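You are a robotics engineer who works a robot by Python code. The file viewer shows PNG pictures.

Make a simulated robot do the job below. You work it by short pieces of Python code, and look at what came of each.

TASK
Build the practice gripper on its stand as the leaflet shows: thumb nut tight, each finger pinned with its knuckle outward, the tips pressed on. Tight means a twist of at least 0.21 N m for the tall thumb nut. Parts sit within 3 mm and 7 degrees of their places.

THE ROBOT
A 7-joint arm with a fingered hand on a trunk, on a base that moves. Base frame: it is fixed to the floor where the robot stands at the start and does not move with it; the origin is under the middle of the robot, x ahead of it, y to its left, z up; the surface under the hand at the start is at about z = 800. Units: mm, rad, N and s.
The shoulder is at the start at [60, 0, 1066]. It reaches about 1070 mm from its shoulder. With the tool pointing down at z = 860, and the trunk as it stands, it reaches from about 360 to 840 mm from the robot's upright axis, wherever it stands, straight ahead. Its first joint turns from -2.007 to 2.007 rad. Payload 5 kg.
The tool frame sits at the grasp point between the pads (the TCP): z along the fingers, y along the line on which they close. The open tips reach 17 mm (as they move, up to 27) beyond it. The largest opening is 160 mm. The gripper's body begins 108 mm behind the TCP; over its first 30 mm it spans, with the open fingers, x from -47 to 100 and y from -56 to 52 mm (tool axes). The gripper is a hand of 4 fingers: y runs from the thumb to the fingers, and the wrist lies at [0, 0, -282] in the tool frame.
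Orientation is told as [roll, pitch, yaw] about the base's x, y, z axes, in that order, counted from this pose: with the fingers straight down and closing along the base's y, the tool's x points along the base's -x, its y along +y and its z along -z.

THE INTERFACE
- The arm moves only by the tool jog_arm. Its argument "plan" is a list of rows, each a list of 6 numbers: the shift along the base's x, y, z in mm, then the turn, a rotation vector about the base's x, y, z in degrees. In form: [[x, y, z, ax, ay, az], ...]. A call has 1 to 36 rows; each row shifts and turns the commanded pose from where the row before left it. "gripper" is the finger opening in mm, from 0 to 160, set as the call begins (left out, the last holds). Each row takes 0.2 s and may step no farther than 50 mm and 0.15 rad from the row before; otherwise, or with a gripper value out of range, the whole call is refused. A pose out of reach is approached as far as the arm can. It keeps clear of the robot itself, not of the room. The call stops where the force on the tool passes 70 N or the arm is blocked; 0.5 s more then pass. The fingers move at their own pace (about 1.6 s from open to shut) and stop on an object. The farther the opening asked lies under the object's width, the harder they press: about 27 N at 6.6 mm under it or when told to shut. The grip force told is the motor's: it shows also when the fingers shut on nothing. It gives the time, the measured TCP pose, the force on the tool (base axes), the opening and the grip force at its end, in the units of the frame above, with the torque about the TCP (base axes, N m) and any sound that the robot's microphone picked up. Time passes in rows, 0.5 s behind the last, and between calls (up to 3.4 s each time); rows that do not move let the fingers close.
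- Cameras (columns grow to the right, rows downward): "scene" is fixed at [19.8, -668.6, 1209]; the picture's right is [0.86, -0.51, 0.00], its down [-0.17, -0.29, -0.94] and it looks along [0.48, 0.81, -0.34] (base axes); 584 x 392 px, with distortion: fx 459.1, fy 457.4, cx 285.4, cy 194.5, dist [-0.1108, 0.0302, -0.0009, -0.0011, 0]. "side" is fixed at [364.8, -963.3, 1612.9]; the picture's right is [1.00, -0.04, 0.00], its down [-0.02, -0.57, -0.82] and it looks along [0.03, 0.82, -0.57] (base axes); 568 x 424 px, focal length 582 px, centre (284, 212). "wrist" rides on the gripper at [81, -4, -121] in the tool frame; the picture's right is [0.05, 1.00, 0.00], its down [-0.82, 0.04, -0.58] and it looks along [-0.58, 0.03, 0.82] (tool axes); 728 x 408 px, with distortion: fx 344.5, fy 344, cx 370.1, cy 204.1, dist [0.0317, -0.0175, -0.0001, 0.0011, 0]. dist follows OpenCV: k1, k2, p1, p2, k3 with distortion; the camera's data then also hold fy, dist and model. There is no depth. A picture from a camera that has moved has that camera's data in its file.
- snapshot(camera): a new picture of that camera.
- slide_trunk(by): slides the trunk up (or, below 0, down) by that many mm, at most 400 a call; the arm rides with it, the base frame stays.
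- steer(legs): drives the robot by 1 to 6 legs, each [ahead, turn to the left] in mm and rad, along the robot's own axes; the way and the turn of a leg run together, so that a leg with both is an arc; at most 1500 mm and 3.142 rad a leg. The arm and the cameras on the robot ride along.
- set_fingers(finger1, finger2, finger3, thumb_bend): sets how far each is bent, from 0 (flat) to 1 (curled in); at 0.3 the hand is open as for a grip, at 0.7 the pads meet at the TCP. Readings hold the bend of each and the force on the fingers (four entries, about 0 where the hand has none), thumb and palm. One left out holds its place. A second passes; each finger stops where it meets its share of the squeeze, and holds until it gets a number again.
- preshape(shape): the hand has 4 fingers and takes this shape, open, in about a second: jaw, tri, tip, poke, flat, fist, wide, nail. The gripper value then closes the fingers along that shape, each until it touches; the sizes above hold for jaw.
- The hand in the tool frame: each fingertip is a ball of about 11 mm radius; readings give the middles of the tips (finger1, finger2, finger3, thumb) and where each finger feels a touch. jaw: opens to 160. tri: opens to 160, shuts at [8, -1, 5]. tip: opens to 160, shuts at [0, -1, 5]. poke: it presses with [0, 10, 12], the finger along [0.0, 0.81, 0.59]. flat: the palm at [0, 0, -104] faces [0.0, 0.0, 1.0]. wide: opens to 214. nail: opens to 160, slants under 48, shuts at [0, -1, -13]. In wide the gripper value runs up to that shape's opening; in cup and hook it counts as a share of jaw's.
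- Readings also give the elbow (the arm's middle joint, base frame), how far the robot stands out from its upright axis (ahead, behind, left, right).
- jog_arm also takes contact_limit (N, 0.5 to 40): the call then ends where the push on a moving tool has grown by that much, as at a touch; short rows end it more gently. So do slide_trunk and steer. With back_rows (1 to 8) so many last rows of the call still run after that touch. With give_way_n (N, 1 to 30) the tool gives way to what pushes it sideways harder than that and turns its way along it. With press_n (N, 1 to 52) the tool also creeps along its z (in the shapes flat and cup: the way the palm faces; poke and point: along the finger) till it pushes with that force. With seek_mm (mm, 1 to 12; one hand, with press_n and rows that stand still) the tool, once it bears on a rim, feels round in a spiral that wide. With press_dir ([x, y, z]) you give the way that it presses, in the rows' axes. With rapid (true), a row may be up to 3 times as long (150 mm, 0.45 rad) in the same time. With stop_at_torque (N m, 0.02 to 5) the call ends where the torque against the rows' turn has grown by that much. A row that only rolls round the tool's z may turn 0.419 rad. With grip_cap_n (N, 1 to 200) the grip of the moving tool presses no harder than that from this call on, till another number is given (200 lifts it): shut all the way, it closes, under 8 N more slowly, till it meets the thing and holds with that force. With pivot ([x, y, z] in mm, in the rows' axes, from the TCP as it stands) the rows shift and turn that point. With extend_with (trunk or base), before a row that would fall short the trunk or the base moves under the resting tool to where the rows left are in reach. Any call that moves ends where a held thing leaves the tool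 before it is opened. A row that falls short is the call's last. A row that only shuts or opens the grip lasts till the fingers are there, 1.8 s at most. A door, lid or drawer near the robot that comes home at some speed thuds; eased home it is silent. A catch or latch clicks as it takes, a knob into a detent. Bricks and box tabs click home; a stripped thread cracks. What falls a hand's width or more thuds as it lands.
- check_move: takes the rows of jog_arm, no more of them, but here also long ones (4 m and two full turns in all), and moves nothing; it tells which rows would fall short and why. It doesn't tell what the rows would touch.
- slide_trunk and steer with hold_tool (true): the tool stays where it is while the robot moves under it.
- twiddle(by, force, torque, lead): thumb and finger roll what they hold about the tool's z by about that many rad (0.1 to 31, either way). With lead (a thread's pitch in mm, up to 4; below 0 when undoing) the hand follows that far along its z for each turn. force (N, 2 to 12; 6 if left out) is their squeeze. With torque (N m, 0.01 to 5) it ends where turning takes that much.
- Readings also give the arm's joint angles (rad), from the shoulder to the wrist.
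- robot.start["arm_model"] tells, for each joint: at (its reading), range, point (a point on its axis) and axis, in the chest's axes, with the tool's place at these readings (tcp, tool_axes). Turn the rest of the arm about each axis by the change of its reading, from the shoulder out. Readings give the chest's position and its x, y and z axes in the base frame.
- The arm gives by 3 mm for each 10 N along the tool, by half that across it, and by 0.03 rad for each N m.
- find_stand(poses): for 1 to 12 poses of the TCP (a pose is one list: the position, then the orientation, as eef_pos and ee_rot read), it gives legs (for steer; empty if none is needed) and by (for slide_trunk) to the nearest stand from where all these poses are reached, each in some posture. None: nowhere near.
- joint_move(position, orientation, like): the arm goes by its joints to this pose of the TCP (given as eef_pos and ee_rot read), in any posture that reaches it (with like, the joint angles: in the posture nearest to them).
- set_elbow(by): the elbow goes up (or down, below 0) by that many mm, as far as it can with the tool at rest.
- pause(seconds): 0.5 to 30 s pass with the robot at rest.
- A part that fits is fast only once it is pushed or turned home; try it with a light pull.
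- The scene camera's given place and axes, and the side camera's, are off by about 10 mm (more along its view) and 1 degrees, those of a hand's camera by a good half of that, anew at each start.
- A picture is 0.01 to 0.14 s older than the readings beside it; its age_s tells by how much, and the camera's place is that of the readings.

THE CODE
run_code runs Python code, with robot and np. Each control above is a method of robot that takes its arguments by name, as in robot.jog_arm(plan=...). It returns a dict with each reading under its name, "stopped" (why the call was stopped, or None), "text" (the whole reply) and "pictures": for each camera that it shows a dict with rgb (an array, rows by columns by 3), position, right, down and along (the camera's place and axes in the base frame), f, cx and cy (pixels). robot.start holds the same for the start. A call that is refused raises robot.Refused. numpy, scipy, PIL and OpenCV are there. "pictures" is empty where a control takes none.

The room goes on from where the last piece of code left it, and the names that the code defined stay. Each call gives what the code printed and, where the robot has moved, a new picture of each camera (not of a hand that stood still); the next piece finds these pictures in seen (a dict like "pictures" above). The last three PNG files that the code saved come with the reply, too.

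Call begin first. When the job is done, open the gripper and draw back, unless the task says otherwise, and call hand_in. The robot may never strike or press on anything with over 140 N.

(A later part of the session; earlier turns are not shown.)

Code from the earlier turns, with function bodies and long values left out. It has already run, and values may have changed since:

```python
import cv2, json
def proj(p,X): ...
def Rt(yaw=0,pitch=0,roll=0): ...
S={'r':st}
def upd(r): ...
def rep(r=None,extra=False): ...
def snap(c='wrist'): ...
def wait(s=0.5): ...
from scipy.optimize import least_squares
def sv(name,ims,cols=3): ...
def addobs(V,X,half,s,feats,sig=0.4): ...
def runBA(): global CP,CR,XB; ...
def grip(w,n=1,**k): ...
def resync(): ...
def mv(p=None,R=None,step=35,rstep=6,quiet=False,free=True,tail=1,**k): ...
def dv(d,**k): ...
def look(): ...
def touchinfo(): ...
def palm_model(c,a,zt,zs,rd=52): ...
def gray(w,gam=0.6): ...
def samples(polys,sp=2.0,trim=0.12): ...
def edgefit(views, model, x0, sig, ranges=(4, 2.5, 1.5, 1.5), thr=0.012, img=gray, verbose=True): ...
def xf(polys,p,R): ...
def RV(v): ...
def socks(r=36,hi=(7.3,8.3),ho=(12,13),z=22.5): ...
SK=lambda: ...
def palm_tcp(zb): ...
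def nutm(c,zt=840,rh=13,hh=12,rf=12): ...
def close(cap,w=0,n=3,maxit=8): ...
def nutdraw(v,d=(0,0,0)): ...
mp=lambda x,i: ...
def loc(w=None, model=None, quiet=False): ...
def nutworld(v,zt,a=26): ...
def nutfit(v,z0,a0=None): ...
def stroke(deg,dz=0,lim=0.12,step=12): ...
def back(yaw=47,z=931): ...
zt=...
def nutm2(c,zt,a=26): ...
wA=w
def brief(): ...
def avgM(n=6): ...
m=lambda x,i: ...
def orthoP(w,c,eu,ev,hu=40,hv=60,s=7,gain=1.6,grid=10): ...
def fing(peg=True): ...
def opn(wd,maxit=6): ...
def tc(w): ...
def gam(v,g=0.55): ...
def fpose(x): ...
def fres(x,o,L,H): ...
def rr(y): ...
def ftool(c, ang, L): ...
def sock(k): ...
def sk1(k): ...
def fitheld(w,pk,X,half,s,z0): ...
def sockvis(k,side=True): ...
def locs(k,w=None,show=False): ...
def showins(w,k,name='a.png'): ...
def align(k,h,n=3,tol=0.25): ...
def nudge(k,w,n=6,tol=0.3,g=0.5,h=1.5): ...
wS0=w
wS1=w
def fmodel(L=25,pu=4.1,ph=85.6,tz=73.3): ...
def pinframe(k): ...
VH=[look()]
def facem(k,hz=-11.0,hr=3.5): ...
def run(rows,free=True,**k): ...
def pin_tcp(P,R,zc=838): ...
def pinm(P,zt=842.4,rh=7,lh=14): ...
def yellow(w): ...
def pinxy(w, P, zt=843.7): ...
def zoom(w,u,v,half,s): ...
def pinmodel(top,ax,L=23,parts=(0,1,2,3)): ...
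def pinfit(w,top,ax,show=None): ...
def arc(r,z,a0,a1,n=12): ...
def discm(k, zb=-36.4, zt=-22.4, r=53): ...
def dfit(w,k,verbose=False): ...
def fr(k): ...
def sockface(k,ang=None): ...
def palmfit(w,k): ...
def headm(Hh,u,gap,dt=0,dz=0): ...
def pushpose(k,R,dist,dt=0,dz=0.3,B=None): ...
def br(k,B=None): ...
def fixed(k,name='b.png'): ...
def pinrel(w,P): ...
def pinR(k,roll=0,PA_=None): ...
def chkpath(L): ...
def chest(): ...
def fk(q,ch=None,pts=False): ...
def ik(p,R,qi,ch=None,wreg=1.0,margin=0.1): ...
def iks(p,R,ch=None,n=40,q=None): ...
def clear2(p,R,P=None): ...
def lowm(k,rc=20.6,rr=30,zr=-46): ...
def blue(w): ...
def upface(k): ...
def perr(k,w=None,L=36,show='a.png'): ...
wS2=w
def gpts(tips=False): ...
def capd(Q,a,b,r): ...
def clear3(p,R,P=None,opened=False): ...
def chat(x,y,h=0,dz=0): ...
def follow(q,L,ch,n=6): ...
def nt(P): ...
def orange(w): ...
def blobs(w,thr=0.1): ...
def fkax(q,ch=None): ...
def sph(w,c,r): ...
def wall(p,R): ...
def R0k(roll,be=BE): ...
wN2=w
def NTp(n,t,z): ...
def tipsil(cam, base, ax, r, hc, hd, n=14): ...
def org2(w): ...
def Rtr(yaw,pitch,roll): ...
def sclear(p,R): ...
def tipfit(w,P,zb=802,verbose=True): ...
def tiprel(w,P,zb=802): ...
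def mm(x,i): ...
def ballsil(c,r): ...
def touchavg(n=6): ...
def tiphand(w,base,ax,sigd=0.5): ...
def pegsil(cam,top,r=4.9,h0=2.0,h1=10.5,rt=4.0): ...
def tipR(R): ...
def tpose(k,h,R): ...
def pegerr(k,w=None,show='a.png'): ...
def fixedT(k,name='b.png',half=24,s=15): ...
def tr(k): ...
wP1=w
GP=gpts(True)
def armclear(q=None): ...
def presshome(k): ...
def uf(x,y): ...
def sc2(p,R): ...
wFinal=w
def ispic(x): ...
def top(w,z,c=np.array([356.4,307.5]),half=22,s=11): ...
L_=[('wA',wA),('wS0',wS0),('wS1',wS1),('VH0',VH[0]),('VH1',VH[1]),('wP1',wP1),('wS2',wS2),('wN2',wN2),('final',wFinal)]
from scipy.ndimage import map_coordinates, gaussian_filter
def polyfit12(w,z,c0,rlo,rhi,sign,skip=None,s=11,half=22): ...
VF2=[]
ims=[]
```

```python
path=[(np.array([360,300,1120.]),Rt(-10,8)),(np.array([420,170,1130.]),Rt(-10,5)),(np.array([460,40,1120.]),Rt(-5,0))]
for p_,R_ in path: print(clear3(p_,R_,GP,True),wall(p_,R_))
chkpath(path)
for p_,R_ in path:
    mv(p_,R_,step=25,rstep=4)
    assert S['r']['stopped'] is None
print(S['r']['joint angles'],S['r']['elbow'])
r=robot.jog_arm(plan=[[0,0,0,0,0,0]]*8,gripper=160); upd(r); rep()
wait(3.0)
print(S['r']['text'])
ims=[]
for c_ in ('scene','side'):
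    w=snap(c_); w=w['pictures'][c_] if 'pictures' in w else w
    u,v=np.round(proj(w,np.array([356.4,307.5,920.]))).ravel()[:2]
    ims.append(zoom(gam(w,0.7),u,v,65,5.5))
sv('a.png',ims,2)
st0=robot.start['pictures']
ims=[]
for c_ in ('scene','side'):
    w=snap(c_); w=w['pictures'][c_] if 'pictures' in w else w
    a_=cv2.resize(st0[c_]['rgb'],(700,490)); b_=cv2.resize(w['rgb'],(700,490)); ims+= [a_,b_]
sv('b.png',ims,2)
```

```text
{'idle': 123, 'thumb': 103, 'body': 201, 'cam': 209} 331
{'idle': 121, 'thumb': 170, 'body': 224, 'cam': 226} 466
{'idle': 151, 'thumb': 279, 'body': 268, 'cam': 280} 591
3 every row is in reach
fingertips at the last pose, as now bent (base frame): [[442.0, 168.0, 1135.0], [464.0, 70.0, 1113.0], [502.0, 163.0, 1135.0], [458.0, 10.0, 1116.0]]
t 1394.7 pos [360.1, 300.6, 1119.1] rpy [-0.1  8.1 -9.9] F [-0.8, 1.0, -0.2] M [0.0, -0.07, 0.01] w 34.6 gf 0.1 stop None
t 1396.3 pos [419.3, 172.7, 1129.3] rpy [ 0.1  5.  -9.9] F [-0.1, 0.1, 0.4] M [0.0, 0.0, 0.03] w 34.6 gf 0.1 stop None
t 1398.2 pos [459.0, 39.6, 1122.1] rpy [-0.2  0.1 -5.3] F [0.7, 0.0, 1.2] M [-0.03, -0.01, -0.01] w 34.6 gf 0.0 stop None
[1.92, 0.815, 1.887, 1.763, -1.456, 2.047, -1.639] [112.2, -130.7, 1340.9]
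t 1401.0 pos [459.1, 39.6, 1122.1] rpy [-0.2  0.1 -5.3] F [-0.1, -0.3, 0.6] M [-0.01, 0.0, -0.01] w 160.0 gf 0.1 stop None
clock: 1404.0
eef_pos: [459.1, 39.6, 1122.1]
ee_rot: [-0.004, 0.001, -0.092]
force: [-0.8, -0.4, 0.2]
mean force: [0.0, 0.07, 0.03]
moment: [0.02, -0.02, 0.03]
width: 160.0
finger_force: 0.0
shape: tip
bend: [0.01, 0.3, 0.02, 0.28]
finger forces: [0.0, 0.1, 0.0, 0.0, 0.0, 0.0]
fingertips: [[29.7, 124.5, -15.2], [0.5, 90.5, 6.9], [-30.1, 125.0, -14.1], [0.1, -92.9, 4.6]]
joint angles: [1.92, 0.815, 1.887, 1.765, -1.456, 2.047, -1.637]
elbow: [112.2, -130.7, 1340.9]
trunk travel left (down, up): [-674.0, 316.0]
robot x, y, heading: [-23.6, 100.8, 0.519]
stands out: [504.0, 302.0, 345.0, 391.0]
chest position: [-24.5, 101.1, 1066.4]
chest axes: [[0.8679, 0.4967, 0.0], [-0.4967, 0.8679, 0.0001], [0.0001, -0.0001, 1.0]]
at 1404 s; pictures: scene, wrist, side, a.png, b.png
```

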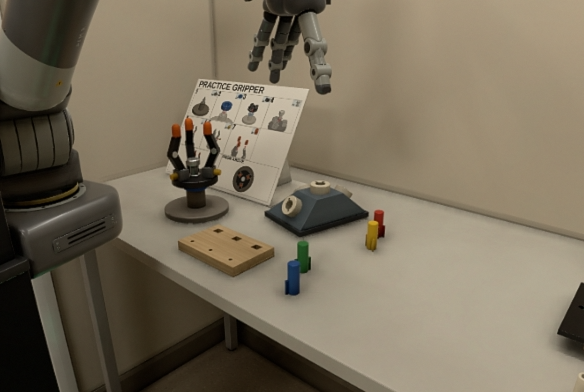

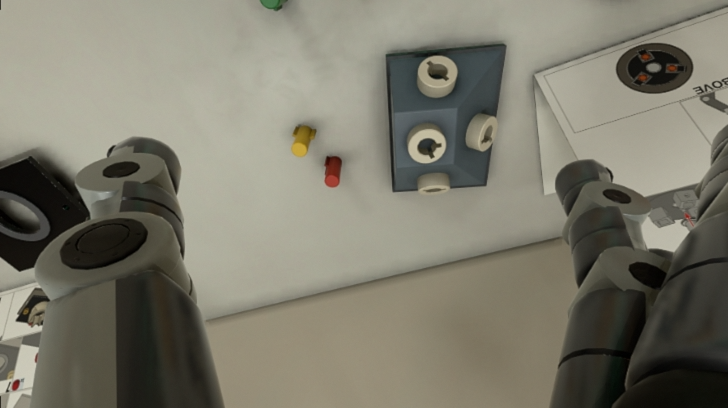

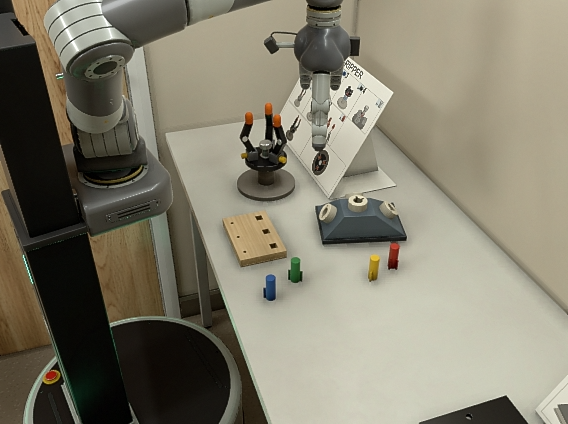

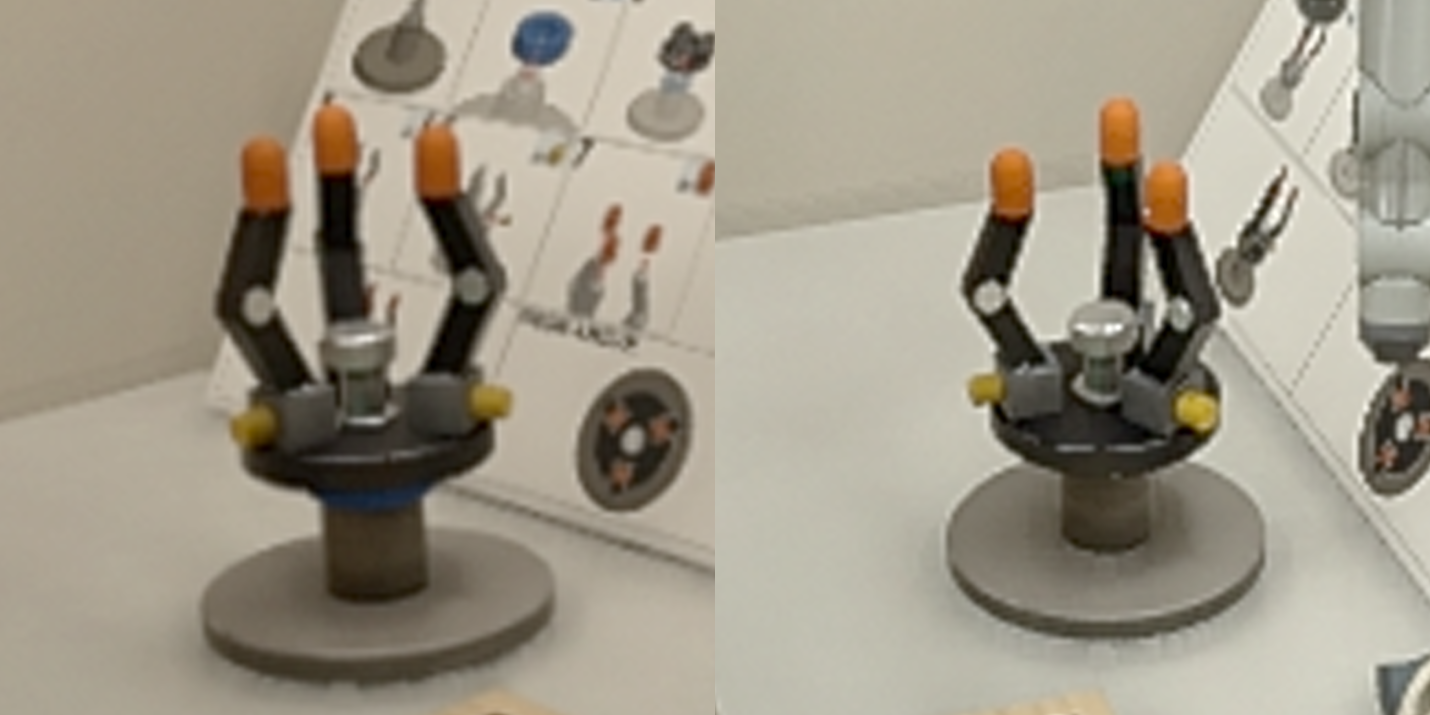

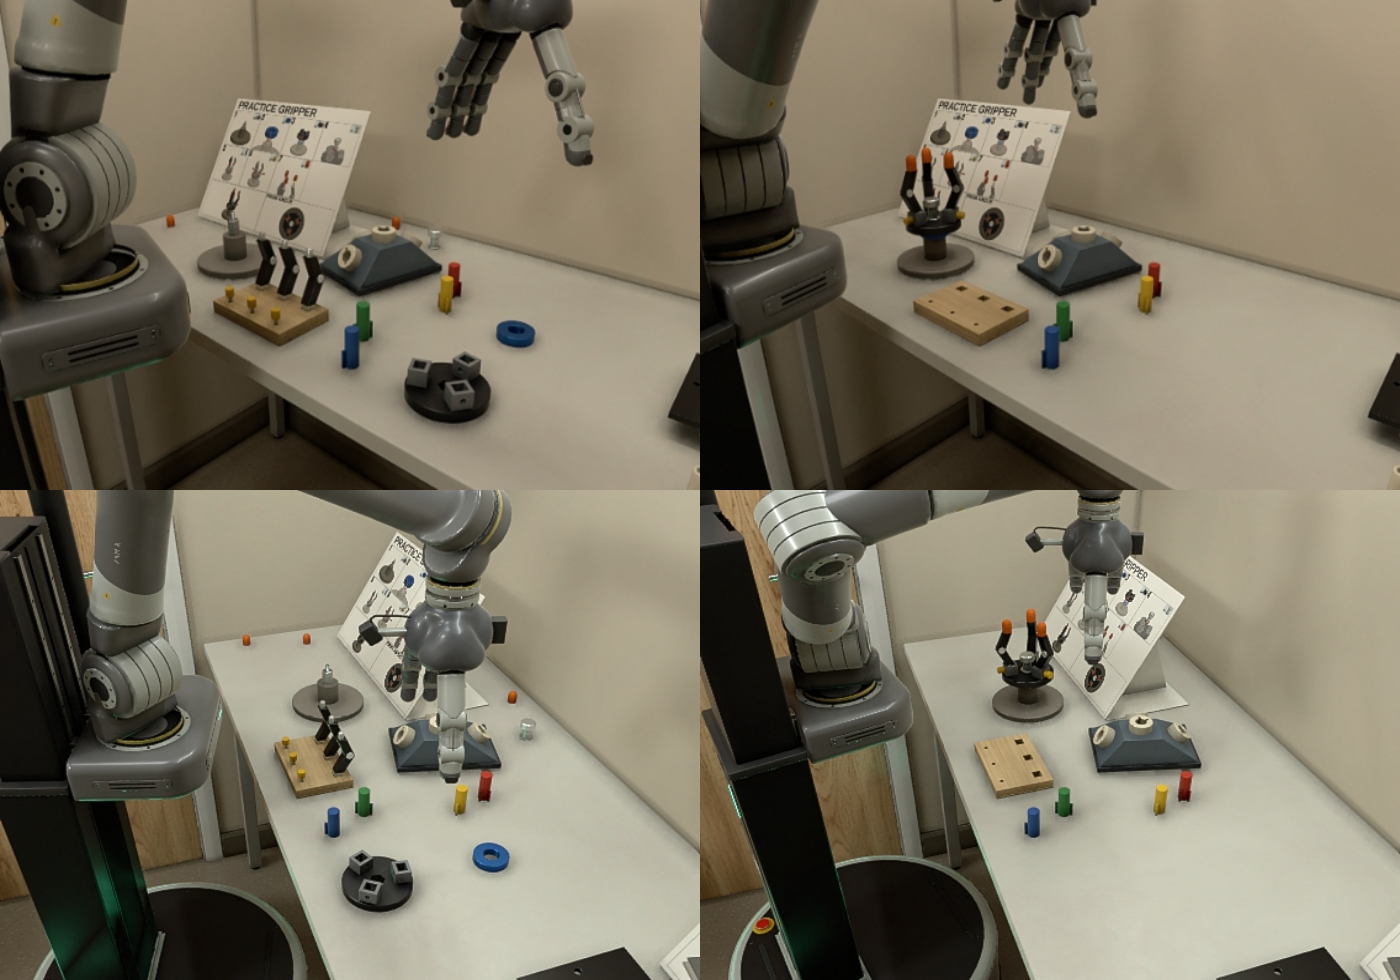

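Request:
hand_in()

```text
Handed in.
```

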